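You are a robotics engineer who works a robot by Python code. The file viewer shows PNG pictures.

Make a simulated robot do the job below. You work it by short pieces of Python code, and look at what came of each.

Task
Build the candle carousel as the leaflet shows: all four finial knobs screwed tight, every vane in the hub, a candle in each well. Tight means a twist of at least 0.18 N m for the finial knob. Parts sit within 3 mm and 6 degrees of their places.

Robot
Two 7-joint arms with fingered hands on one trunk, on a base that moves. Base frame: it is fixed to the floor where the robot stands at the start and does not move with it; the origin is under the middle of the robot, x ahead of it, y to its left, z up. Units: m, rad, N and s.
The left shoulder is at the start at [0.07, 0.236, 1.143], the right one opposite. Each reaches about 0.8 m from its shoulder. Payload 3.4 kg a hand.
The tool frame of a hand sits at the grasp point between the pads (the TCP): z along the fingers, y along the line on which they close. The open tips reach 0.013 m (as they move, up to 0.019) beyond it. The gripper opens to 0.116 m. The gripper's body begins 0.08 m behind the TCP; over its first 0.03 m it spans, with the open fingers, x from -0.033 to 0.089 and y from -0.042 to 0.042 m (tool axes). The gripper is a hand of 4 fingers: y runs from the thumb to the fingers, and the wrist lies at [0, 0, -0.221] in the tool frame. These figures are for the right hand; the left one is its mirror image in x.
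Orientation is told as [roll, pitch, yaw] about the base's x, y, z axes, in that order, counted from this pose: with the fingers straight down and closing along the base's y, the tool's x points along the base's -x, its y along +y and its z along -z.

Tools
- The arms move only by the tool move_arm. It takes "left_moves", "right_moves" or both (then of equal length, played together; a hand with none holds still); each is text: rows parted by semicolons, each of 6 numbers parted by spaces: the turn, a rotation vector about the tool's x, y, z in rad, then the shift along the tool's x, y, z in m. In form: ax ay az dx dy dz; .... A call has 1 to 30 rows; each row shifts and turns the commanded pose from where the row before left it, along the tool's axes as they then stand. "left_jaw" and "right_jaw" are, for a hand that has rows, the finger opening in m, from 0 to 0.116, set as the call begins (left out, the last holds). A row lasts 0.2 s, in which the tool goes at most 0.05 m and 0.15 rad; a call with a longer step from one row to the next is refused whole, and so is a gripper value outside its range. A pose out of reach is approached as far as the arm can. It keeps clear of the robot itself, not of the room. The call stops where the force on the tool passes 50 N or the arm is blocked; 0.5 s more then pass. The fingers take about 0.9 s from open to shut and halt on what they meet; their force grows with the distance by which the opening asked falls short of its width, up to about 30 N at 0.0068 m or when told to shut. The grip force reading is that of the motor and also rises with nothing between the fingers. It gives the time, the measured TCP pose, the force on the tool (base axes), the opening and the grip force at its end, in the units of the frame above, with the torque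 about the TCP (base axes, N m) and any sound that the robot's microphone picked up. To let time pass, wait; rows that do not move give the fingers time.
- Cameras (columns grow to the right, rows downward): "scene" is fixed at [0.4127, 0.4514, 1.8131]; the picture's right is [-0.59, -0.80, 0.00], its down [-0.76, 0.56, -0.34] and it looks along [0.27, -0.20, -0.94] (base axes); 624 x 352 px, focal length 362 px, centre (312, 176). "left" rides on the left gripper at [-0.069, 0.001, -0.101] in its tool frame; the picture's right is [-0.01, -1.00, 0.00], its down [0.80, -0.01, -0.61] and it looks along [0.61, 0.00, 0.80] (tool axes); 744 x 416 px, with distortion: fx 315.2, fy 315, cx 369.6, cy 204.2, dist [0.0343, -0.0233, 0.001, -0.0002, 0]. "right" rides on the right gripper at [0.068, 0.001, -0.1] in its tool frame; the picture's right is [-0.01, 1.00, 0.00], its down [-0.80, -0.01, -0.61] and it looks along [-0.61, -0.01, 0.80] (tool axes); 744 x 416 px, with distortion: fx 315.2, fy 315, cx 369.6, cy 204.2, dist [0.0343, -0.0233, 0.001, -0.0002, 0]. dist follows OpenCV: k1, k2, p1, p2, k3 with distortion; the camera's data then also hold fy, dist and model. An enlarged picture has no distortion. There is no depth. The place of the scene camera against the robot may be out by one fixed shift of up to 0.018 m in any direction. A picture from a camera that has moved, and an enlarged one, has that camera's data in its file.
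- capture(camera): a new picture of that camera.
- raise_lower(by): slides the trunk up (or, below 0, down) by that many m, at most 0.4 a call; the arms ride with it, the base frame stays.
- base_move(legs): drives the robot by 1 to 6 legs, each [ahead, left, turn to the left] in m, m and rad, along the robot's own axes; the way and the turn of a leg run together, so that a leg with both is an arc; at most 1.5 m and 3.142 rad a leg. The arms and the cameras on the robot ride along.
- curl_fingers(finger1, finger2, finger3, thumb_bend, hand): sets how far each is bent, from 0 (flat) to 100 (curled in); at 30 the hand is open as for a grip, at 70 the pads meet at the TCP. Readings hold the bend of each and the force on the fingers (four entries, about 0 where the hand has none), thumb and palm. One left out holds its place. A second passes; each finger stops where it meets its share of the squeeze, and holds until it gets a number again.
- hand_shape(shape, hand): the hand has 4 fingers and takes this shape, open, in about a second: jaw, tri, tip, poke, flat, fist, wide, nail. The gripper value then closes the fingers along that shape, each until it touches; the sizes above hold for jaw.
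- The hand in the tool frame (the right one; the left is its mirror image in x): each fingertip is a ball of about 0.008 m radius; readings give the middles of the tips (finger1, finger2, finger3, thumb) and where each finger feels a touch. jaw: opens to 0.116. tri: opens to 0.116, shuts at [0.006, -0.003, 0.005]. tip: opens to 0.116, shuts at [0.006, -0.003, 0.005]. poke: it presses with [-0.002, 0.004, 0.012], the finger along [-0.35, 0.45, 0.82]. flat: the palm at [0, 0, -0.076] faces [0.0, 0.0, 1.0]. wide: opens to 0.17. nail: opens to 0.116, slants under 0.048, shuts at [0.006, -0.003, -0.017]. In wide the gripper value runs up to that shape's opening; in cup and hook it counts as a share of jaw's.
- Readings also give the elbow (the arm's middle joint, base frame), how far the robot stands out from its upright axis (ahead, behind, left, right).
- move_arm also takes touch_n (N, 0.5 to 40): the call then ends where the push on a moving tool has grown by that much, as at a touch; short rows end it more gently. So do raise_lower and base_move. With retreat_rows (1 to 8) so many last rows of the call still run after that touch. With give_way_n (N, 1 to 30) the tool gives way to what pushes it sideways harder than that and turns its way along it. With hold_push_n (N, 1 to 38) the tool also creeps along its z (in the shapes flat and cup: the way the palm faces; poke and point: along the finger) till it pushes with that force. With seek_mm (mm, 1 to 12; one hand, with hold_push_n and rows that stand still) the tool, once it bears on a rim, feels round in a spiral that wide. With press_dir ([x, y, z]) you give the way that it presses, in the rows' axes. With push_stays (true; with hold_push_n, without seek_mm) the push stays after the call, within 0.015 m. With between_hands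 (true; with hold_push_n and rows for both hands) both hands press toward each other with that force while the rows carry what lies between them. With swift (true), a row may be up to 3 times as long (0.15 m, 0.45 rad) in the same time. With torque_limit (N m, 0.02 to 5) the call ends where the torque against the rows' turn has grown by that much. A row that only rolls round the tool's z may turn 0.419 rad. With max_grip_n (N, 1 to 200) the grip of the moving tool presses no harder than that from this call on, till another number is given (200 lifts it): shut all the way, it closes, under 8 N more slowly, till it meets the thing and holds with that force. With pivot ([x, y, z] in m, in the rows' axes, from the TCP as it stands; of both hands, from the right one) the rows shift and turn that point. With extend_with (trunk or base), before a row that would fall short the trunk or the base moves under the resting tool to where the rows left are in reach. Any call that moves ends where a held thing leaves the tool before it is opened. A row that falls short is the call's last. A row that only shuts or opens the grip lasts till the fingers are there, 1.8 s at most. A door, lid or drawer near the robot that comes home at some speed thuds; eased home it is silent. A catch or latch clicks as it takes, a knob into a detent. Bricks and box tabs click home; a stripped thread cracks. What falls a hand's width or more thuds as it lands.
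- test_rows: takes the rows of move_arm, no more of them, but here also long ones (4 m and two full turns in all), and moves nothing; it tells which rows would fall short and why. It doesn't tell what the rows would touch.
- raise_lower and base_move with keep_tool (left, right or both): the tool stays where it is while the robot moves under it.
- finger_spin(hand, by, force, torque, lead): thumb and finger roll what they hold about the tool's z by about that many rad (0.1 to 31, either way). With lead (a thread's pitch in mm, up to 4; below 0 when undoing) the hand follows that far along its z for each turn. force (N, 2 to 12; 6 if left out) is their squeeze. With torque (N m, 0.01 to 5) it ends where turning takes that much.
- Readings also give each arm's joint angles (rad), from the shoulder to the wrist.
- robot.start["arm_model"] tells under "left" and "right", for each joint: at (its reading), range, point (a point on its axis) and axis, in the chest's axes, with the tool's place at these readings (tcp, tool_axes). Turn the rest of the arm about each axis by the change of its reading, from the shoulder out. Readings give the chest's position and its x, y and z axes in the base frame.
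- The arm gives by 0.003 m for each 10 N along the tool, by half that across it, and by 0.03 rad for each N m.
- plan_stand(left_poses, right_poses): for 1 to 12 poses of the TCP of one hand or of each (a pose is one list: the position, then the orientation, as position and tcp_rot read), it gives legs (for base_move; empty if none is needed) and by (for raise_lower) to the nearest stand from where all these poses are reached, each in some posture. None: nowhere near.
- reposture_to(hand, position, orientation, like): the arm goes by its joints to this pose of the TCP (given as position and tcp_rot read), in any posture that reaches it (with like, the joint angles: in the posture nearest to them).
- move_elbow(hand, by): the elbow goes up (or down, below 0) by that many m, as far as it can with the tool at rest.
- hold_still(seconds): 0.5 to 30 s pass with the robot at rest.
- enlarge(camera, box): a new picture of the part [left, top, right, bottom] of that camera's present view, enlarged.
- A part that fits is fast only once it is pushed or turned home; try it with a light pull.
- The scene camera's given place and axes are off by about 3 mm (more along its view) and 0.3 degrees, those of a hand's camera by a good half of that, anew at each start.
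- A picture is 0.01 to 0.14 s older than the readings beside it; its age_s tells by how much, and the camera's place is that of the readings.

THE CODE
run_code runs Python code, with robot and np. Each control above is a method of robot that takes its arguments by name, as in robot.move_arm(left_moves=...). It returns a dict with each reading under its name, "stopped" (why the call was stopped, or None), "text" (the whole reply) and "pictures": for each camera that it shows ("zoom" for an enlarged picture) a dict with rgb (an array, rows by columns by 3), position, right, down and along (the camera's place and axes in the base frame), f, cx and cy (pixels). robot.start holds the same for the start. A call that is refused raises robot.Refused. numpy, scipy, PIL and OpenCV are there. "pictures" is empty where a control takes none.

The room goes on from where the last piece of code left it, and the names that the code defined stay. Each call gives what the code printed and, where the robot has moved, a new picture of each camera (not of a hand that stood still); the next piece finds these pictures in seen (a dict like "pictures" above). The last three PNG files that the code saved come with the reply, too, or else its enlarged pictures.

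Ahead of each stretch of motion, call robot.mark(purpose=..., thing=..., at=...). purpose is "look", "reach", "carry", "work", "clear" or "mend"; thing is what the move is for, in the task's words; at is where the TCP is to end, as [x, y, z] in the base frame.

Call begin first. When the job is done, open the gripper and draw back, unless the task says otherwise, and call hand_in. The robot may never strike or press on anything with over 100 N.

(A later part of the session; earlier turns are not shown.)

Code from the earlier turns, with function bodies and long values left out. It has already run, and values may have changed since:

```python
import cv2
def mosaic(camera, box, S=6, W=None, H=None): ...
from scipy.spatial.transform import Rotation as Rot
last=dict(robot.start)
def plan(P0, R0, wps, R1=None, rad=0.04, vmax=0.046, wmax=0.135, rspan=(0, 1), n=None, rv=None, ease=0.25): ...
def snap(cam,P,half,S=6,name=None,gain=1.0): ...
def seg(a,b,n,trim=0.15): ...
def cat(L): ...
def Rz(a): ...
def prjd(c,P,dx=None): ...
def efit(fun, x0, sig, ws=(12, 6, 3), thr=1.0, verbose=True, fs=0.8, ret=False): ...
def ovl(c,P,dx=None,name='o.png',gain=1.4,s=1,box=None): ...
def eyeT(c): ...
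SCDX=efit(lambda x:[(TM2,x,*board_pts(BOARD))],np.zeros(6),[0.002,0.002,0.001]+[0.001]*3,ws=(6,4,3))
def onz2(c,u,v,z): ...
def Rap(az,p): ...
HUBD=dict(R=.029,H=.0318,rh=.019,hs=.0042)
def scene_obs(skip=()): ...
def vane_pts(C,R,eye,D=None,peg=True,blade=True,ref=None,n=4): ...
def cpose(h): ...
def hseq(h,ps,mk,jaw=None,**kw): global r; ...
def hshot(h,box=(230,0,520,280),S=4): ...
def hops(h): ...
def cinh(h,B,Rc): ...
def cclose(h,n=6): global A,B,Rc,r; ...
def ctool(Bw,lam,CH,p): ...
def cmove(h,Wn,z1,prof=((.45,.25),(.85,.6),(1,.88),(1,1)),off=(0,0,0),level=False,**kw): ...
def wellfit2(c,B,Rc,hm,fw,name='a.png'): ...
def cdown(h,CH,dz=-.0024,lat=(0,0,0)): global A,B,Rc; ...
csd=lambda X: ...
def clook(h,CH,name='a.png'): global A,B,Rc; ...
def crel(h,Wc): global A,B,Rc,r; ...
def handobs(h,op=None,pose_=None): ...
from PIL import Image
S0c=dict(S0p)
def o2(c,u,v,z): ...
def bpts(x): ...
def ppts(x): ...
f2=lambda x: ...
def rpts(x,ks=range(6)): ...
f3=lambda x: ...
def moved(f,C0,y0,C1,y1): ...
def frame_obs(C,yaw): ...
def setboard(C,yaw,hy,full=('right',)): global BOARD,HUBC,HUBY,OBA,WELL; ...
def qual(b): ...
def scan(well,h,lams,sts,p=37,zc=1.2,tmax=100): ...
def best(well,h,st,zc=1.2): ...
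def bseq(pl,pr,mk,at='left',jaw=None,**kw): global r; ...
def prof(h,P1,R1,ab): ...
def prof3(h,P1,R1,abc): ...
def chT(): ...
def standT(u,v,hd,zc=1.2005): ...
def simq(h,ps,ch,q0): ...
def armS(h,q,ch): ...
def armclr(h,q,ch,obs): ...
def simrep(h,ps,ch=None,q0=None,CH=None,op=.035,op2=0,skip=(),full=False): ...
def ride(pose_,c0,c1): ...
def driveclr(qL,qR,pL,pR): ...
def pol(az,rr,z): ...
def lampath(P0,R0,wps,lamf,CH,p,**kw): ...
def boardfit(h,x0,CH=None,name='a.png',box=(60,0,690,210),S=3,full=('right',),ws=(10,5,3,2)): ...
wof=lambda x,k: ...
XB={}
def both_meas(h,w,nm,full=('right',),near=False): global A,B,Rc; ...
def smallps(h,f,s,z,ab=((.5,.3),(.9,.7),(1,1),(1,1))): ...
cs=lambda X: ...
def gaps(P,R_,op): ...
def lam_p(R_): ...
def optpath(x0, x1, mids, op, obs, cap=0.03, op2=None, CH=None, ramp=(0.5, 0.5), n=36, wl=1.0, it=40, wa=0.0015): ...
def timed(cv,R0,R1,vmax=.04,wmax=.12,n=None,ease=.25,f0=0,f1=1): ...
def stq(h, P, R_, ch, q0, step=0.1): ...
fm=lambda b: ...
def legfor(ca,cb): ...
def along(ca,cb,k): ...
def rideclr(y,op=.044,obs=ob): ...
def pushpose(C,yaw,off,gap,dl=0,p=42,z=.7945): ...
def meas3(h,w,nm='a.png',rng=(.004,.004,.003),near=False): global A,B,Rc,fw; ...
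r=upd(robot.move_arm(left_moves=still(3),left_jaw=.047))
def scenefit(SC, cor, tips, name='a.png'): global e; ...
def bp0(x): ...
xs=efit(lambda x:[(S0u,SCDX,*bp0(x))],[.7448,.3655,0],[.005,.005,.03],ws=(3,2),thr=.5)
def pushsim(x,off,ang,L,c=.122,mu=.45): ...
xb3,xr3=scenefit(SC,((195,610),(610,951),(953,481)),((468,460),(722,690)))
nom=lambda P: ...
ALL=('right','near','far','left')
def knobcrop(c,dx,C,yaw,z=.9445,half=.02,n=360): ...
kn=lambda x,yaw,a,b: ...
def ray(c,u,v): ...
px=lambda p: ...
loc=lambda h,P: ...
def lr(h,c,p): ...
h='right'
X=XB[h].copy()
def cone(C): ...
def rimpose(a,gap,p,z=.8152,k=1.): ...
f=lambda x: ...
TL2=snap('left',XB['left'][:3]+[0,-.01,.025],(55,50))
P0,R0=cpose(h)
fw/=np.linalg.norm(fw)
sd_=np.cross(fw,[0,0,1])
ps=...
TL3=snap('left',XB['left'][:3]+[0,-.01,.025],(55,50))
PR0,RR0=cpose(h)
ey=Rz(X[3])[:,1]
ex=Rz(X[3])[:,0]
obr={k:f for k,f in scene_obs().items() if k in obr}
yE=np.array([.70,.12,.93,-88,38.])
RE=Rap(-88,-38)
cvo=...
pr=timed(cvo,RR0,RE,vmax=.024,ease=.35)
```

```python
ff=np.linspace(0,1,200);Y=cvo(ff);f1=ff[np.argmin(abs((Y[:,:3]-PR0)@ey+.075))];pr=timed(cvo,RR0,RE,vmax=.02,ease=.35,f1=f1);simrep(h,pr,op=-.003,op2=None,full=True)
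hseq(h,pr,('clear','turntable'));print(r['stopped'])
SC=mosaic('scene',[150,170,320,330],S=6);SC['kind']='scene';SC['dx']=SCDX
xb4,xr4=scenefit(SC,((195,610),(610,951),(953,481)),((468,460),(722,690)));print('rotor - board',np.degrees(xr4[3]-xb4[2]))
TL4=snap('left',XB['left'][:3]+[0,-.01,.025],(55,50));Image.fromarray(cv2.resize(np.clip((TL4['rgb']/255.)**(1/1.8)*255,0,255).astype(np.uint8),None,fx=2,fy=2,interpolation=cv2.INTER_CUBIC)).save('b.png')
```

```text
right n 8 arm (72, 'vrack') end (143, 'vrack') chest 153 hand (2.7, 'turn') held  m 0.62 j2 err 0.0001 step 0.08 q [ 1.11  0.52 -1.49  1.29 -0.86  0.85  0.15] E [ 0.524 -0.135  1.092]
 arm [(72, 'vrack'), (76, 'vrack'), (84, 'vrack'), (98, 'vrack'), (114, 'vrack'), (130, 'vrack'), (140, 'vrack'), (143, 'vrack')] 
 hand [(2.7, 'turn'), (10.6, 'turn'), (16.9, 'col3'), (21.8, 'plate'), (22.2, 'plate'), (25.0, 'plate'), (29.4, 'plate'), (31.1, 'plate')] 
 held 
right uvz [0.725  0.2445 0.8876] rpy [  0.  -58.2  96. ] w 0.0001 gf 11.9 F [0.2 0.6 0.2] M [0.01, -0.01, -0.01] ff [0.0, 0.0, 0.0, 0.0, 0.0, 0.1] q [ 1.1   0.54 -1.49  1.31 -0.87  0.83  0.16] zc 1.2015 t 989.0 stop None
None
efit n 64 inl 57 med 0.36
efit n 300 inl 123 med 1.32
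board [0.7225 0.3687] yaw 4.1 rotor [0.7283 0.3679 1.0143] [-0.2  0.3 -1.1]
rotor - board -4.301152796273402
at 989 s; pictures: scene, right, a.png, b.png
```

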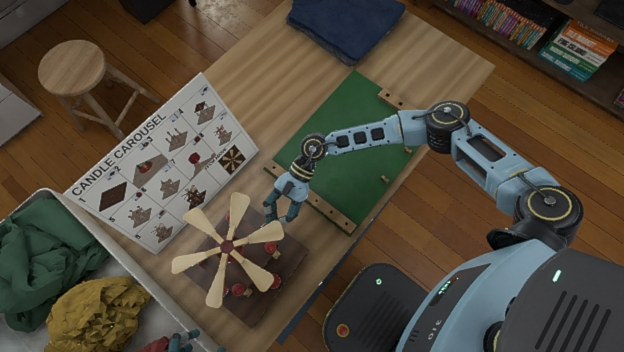

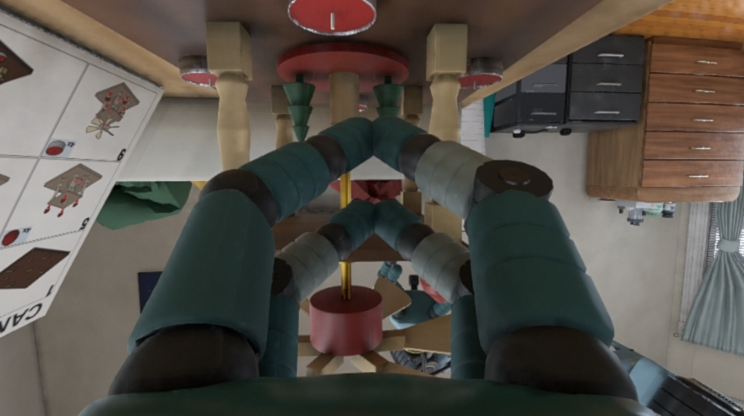

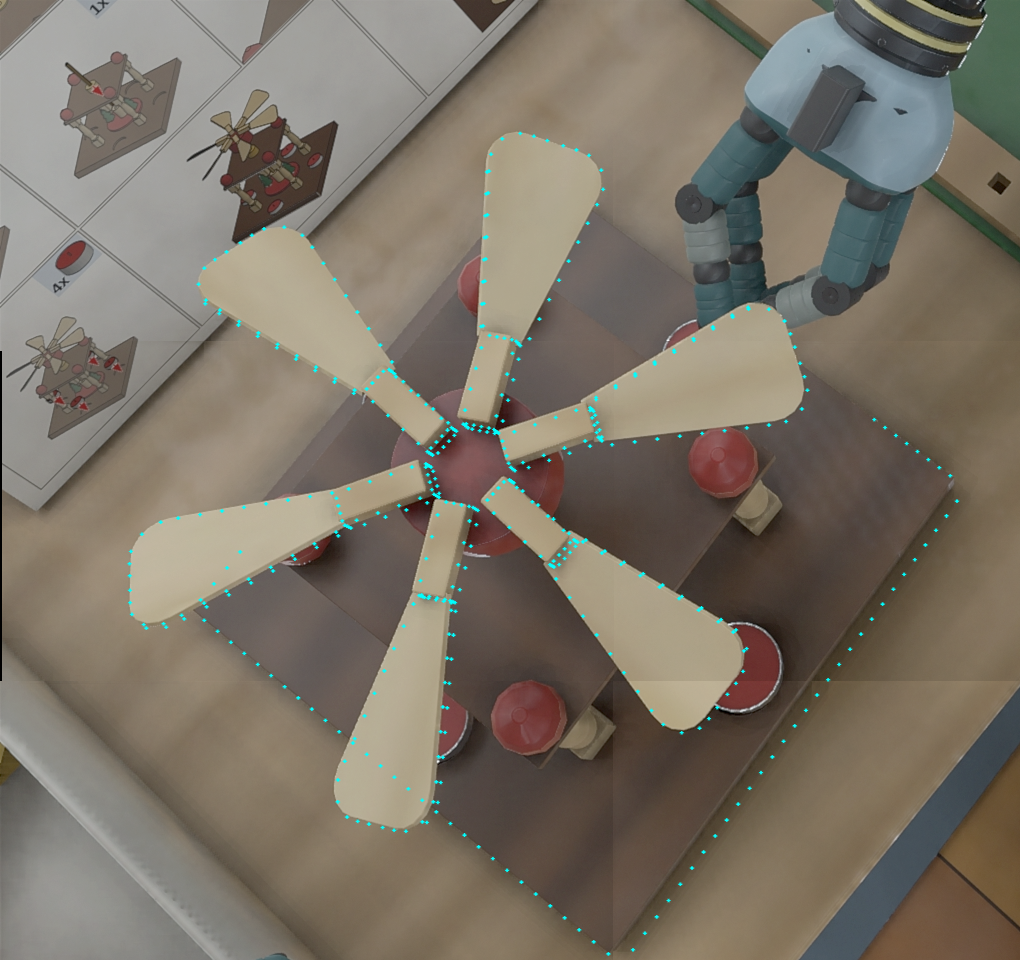

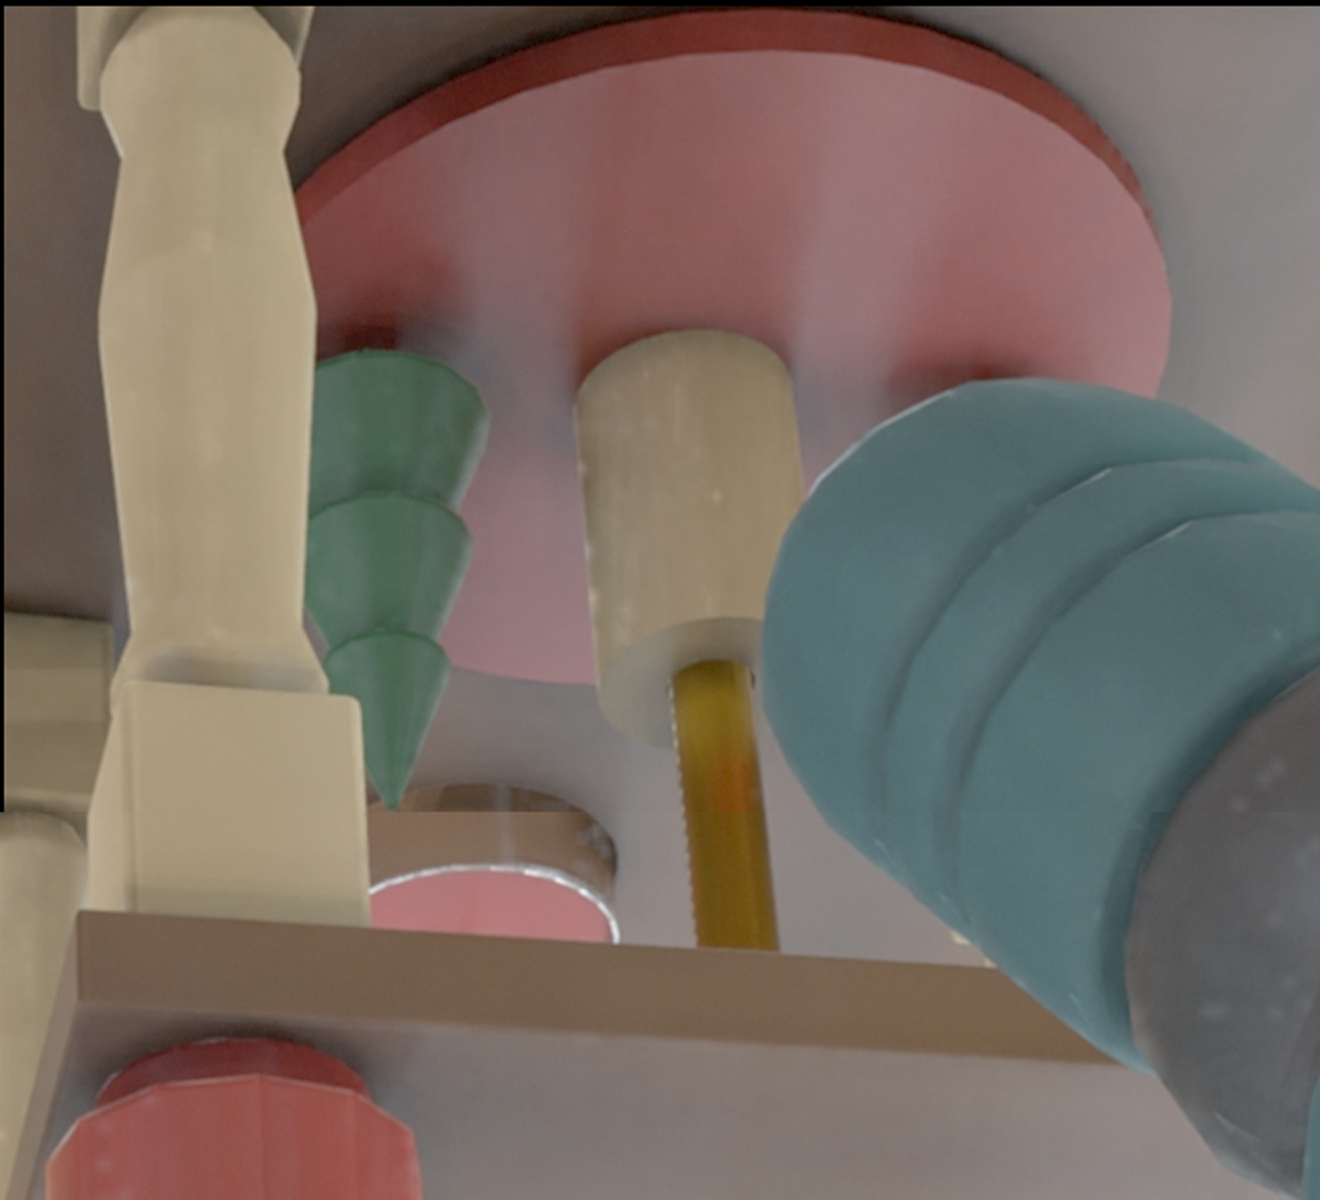

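```python
print([onz2(SC,u,v,.8024) for u,v in((195,610),(610,951),(953,481))],prjd(SC,np.r_[xb3[:2],.8024]+Rz(xb3[2])@[-.125,.125,0],SCDX),SC['position'],S0c['position'])
e=eyeT(SC)
def bp(x):
    C=np.r_[x[0],x[1],.8024];R_=Rz(x[2]);c=[C+R_@[a*.125,b*.125,0] for a,b in((1,-1),(1,1),(-1,1),(-1,-1))];return cat([seg(c[1],c[2],30,.03),seg(c[2],c[3],30,.03),seg(c[3],c[3]+(c[0]-c[3])*.35,10),seg(c[1],c[1]+(c[0]-c[1])*.15,4)])
xb4=efit(lambda x:[(SC,SCDX,*bp(x))],xb3,[.005,.005,.03],ws=(12,6,4,2),thr=.5)
def rp(z):
    R_=Rot.from_rotvec([z[4],z[5],0]).as_matrix()@Rz(z[3]);return cat([vane_pts(z[:3]+R_@Rz(k*np.pi/3)@[HUBD['rh'],0,0],R_@Rz(k*np.pi/3),e,peg=False,ref=(xr3[:3]+Rz(xr3[3]+k*np.pi/3)@[HUBD['rh'],0,0],Rz(xr3[3]+k*np.pi/3))) for k in range(6)])
xr4=efit(lambda z:[(SC,SCDX,*rp(z))],xr3-[0,0,0,.015,0,0],[.005,.005,.003,.05,.03,.03],ws=(12,6,3));print(xb4,xr4,'rotor - board',np.degrees(xr4[3]-xb4[2]));ovl(SC,np.r_[bp(xb4)[0],rp(xr4)[0]],SCDX,'a.png',gain=1.5)
XB[h]=boardfit(h,X.copy(),None,None,box=(60,0,690,260),full=ALL,ws=(14,8,4,2));TR=snap(h,XB[h][:3]+[0,0,.025],(62,38))
Image.fromarray(cv2.resize(np.clip((TR['rgb']/255.)**(1/1.8)*255,0,255).astype(np.uint8),None,fx=2,fy=2,interpolation=cv2.INTER_CUBIC)).save('b.png')
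```

```text
[array([0.8369, 0.5014, 0.8024]), array([0.5963, 0.4836, 0.8024]), array([0.6133, 0.2367, 0.8024])] [[610.7687 955.0261]] [0.4127 0.4514 1.8131] [0.4127 0.4514 1.8131]
efit n 67 inl 58 med 0.28
efit n 413 inl 210 med 1.0
[0.7287 0.3691 0.0721] [ 0.73    0.3678  1.0145 -0.0036 -0.0004  0.0137] rotor - board -4.341618833170001
efit n 57 inl 57 med 0.11
right board [0.7318 0.3707 0.8029 0.0714] yaw 4.09 sd [0.14 1.1  0.06 1.91]
at 989 s; pictures: a.png, b.png
```

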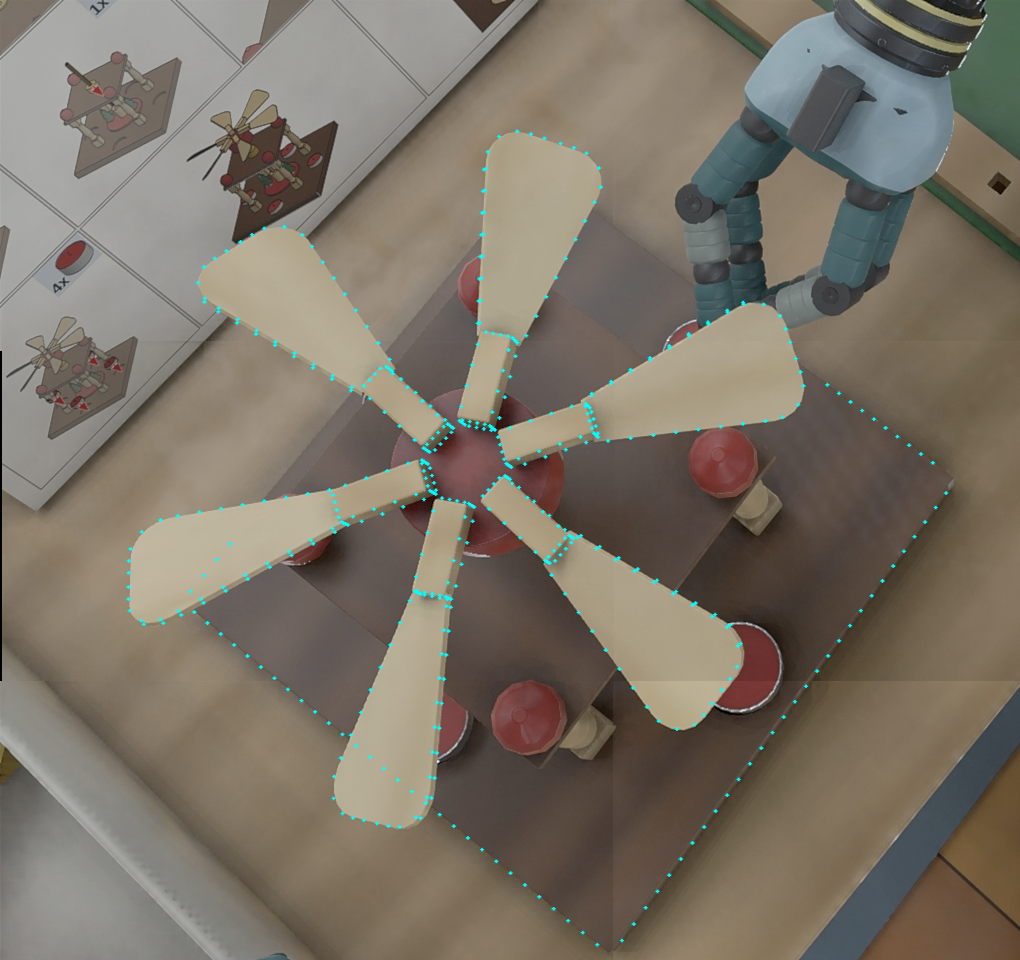

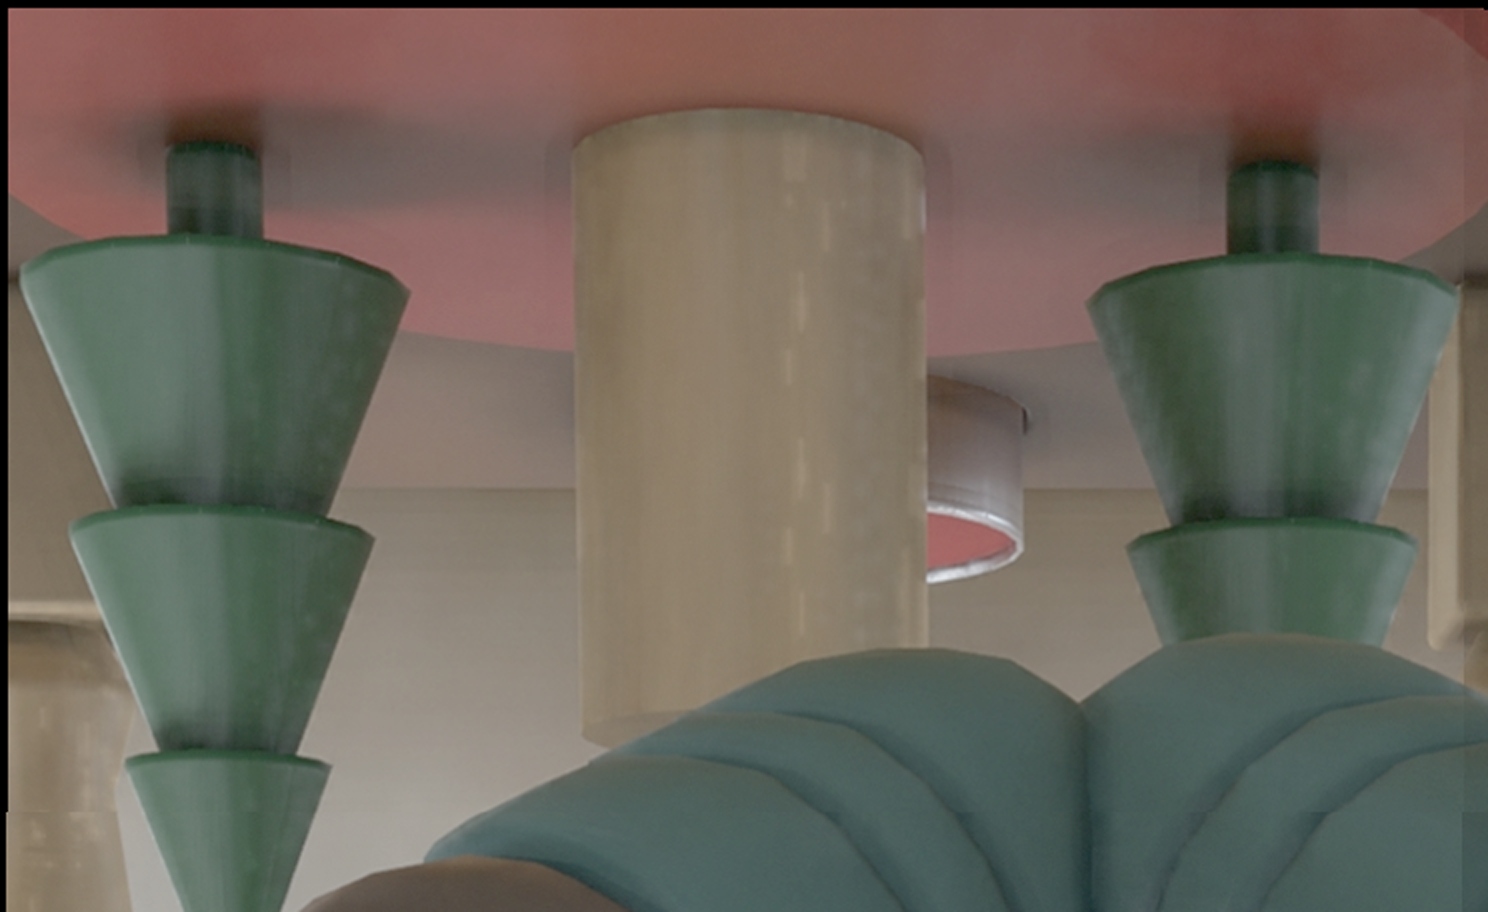

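```python
for nm,a,b,z in(('stem',(214,141),(1273,160),.8107),('cone1',(214,235),(1273,252),.8189),('cone2',(222,505),(1272,518),.8337)):
    d=onz2(TR,*px(a),z)-onz2(TR,*px(b),z);ang=np.degrees(np.arctan2(d[1],d[0])-XB[h][3]);print(nm,'r %.4f'%(np.linalg.norm(d)/2),'angle to board %.1f'%ang)
(a2,d2)=lr('left',TL4,(392,808));t=(.0605-a2[2])/d2[2];p_=a2+d2*t;angL=np.degrees(np.arctan2(-p_[1],-p_[0]));print('left camera',p_,angL)
if abs(angL)<5:
    PR0,RR0=cpose(h);pr=plan(PR0,RR0,[PR0+[0,-.05,.02],np.array([.67,.09,.94])],Rap(-90,-36),rad=.03,vmax=.03,rspan=(.15,1));simrep(h,pr,op=.08,op2=None,full=True)
    hseq(h,pr,('clear','candle carousel'),jaw=.08);print(r['stopped'],hops(h))
    CR=mosaic('right',[230,90,520,390],S=4);CR['kind']='right';CR['dx']=None
    Image.fromarray(np.clip((CR['rgb'][::-1,::-1]/255.)**(1/1.6)*255,0,255).astype(np.uint8)).save('a.png')
```

```text
stem r 0.0324 angle to board -2.7
cone1 r 0.0312 angle to board -2.7
cone2 r 0.0316 angle to board -3.1
left camera [-0.0327  0.0014  0.0605] -2.399939303718551
right n 8 arm (148, 'vrack') end (252, 'v240') chest 206 hand (35.3, 'plate') held  m 0.61 j4 err 0.0002 step 0.13 q [ 1.45  1.06 -1.68  1.9  -1.21  0.94  0.67] E [ 0.457 -0.249  1.179]
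 arm [(148, 'vrack'), (162, 'mat'), (187, 'v240'), (202, 'v240'), (218, 'v240'), (235, 'v240'), (248, 'v240'), (252, 'v240')] 
 hand [(35.3, 'plate'), (53.3, 'plate'), (79.0, 'knob3'), (91.5, 'vrack'), (96.7, 'vrack'), (105.1, 'vrack'), (112.3, 'vrack'), (115.2, 'vrack')] 
 held 
right uvz [0.6688 0.0892 0.938 ] rpy [ -0.1 -35.9  90. ] w 0.08 gf 0.0 F [ 0.4 -0.3  0.2] M [-0.02, 0.02, -0.02] ff [0.0, 0.1, 0.1, 0.0, 0.0, 0.1] q [ 1.43  1.08 -1.68  1.92 -1.23  0.93  0.66] zc 1.2047 t 991.1 stop None
None (np.float64(0.08), np.float64(0.0805))
at 991 s; pictures: scene, right, a.png
```

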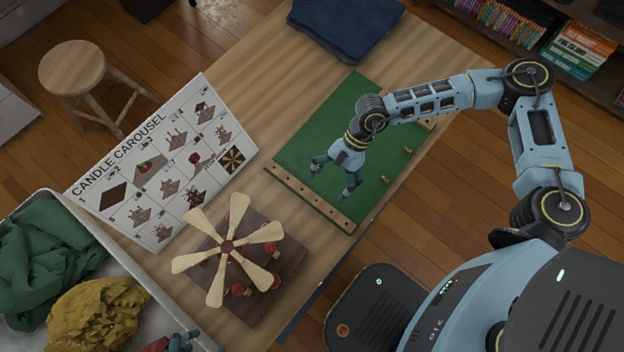

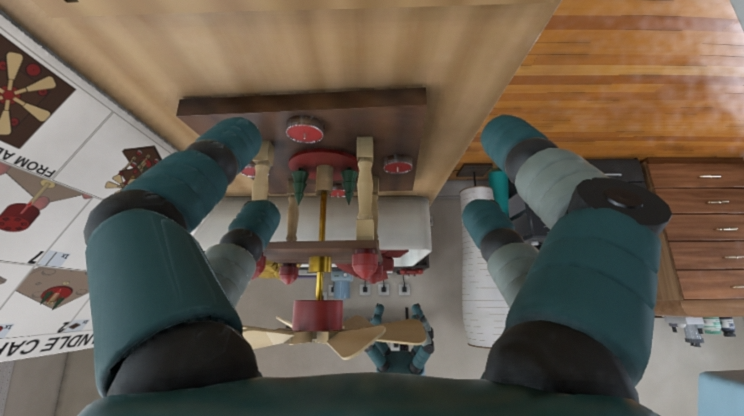

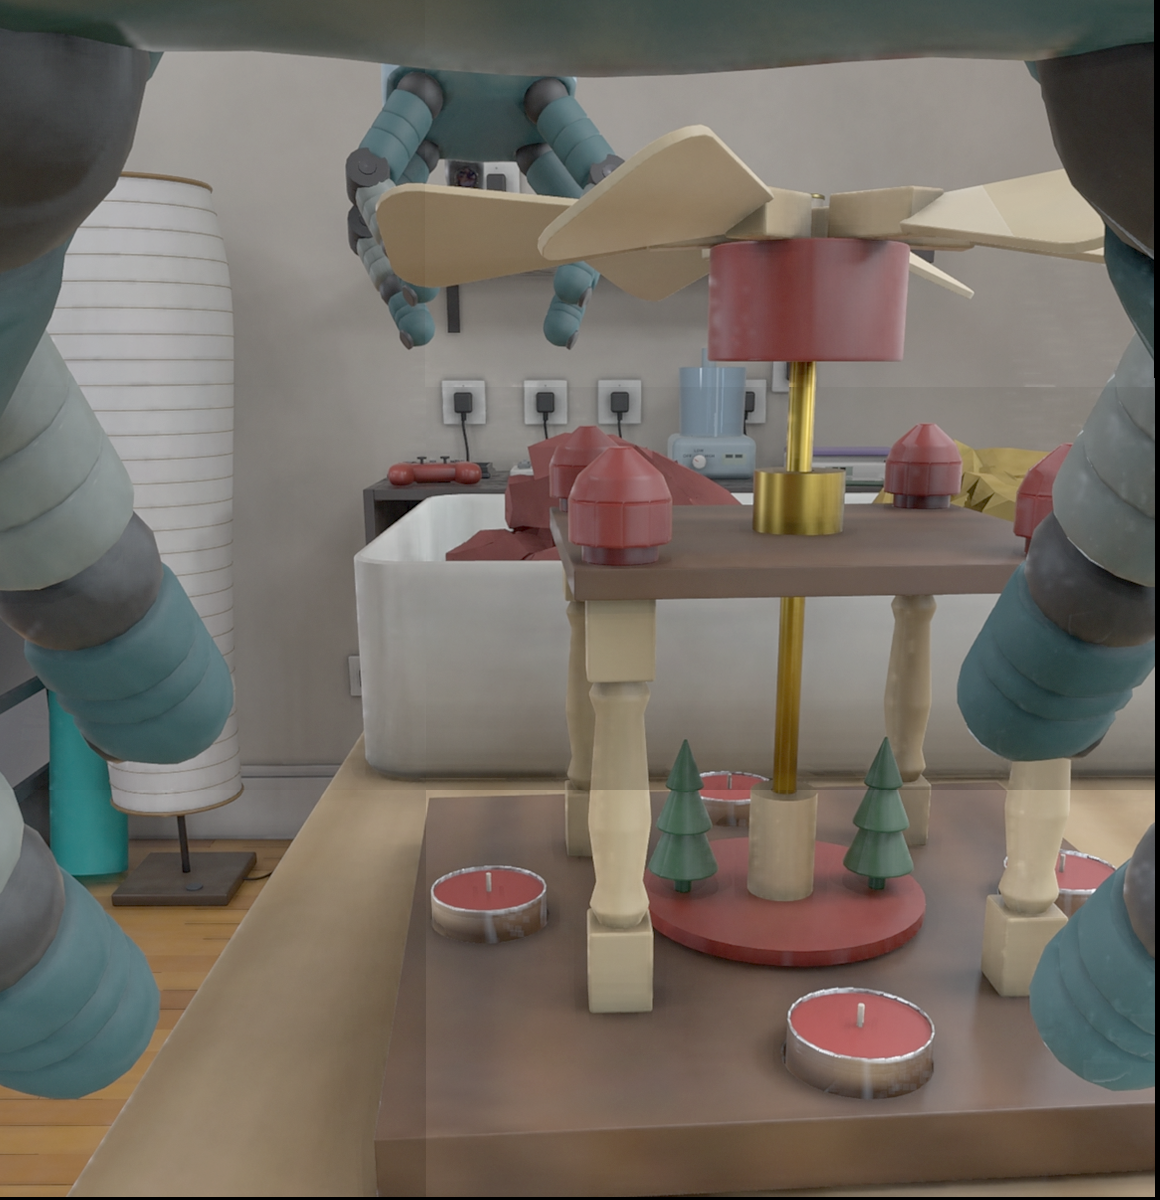

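```python
h='left';hshot(h,(300,100,440,180));PL0,RL0=cpose(h);pl=plan(PL0,RL0,[np.array([.575,.61,1.07])],None,vmax=.03);simrep(h,pl,op=.08,op2=None,full=True)
hseq(h,pl,('clear','candle carousel'),jaw=.08);print(r['stopped'],hops(h))
SC=mosaic('scene',[150,170,320,330],S=6);SC['kind']='scene';SC['dx']=SCDX;e=eyeT(SC)
xb5=efit(lambda x:[(SC,SCDX,*bp(x))],xb4,[.005,.005,.03],ws=(12,6,4,2),thr=.5);xr5=efit(lambda z:[(SC,SCDX,*rp(z))],xr4,[.005,.005,.003,.05,.03,.03],ws=(12,6,3))
print('board from start mm',((xb5[:2]-xs[:2])*1000).round(1),'deg',np.degrees(xb5[2]-xs[2]).round(1),'rotor - board',((xr5[:2]-xb5[:2])*1000).round(1),np.degrees(xr5[3]-xb5[2]).round(1),np.degrees(xr5[4:]).round(1),xr5[2])
Image.fromarray(np.clip((SC['rgb']/255.)**(1/1.5)*255,0,255).astype(np.uint8)).save('a.png')
m=snap('left',np.r_[xb5[:2],.9],(120,130),S=4); Image.fromarray(np.clip((m['rgb'][::-1,::-1]/255.)**(1/1.6)*255,0,255).astype(np.uint8)).save('b.png')
```

```text
left n 5 arm (208, 'wash') end (263, 'wash') chest 261 hand (49.4, 'wash') held  m 0.50 j6 err 0.0002 step 0.07 q [ 1.08  1.83 -0.97  1.92 -0.97  1.51  0.3 ] E [0.254 0.715 1.242]
 arm [(208, 'wash'), (224, 'wash'), (240, 'wash'), (257, 'wash'), (263, 'wash')] 
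 hand [(49.4, 'wash'), (60.5, 'wash'), (76.8, 'wash'), (93.2, 'wash'), (99.9, 'wash')] 
 held 
left uvz [0.5734 0.6135 1.0707] rpy [ 0.1 26.2 99.7] w 0.0806 gf 0.0 F [ 0.1  0.4 -0.1] M [0.04, -0.01, -0.02] ff [0.0, 0.0, 0.0, 0.0, 0.0, 0.0] q [ 1.08  1.84 -0.96  1.92 -0.97  1.52  0.3 ] zc 1.2006 t 992.7 stop None
None (np.float64(0.0807), np.float64(0.07970000000000001))
efit n 66 inl 56 med 0.27
efit n 412 inl 204 med 1.0
board from start mm [-18.2   3.3] deg 4.3 rotor - board [ 1.3 -1.3] -4.3 [-0.1  0.8] 1.014531941159015
at 993 s; pictures: scene, left, a.png, b.png
```

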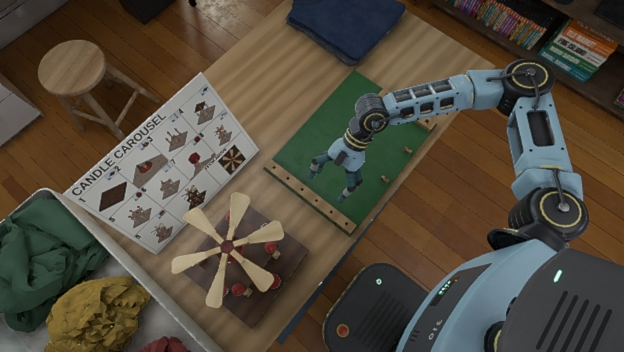

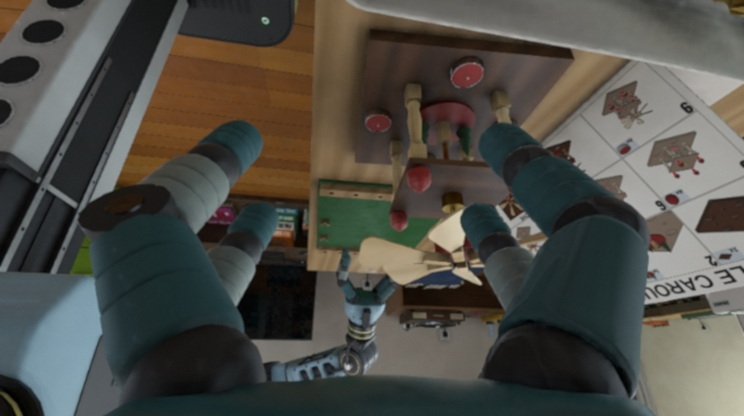

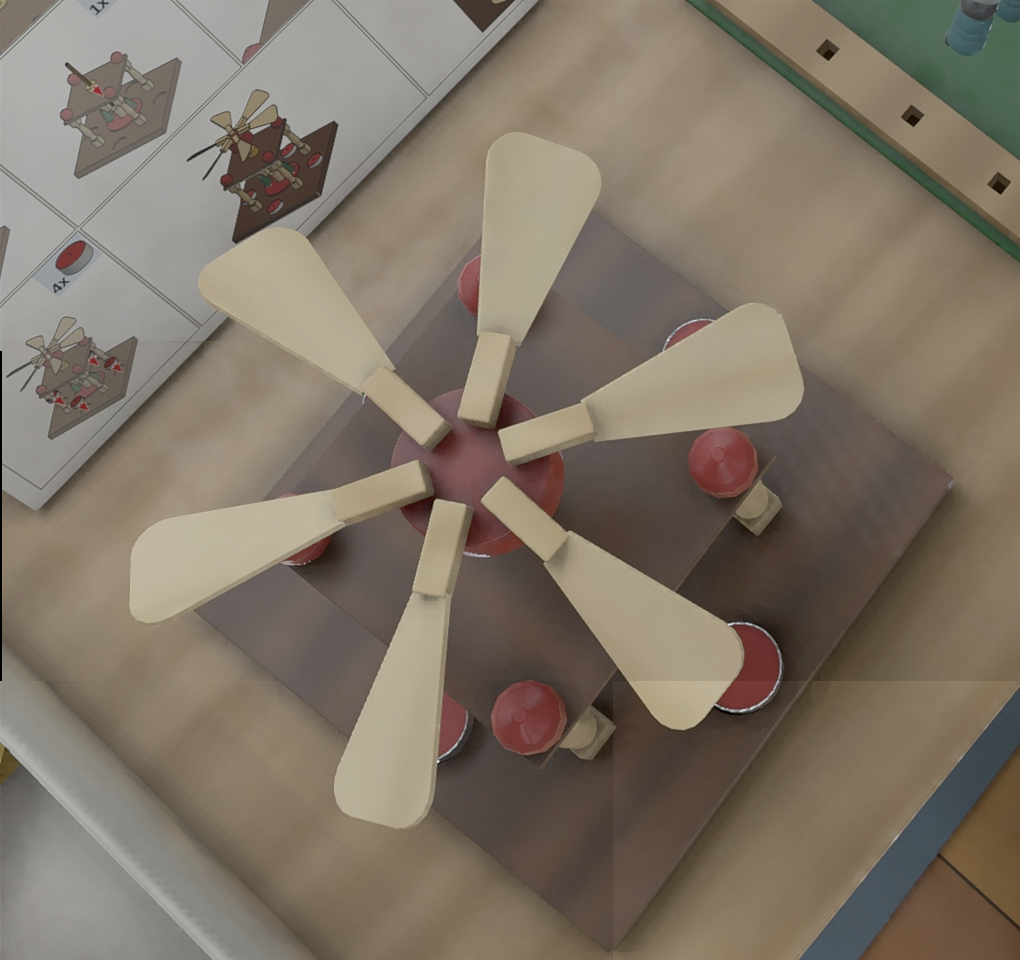

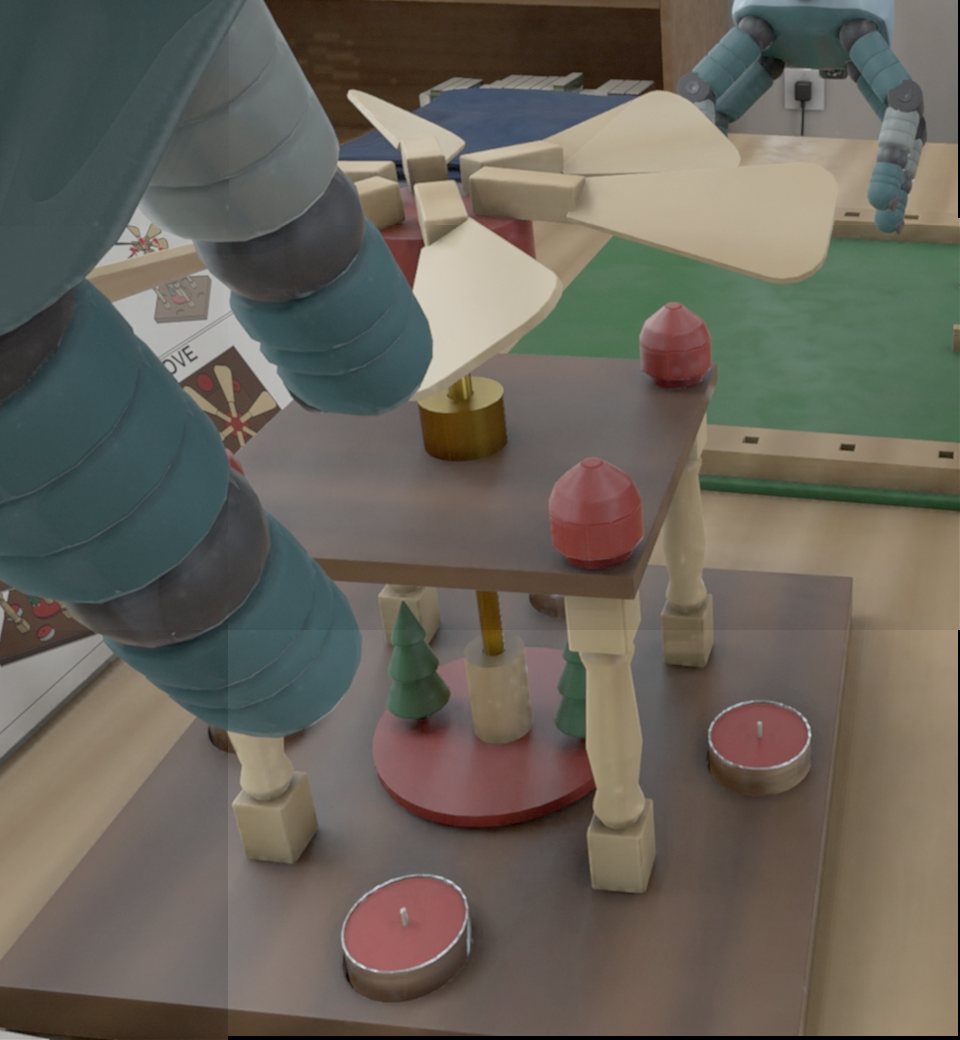

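Request:
hand_in()

```text
Handed in.
```

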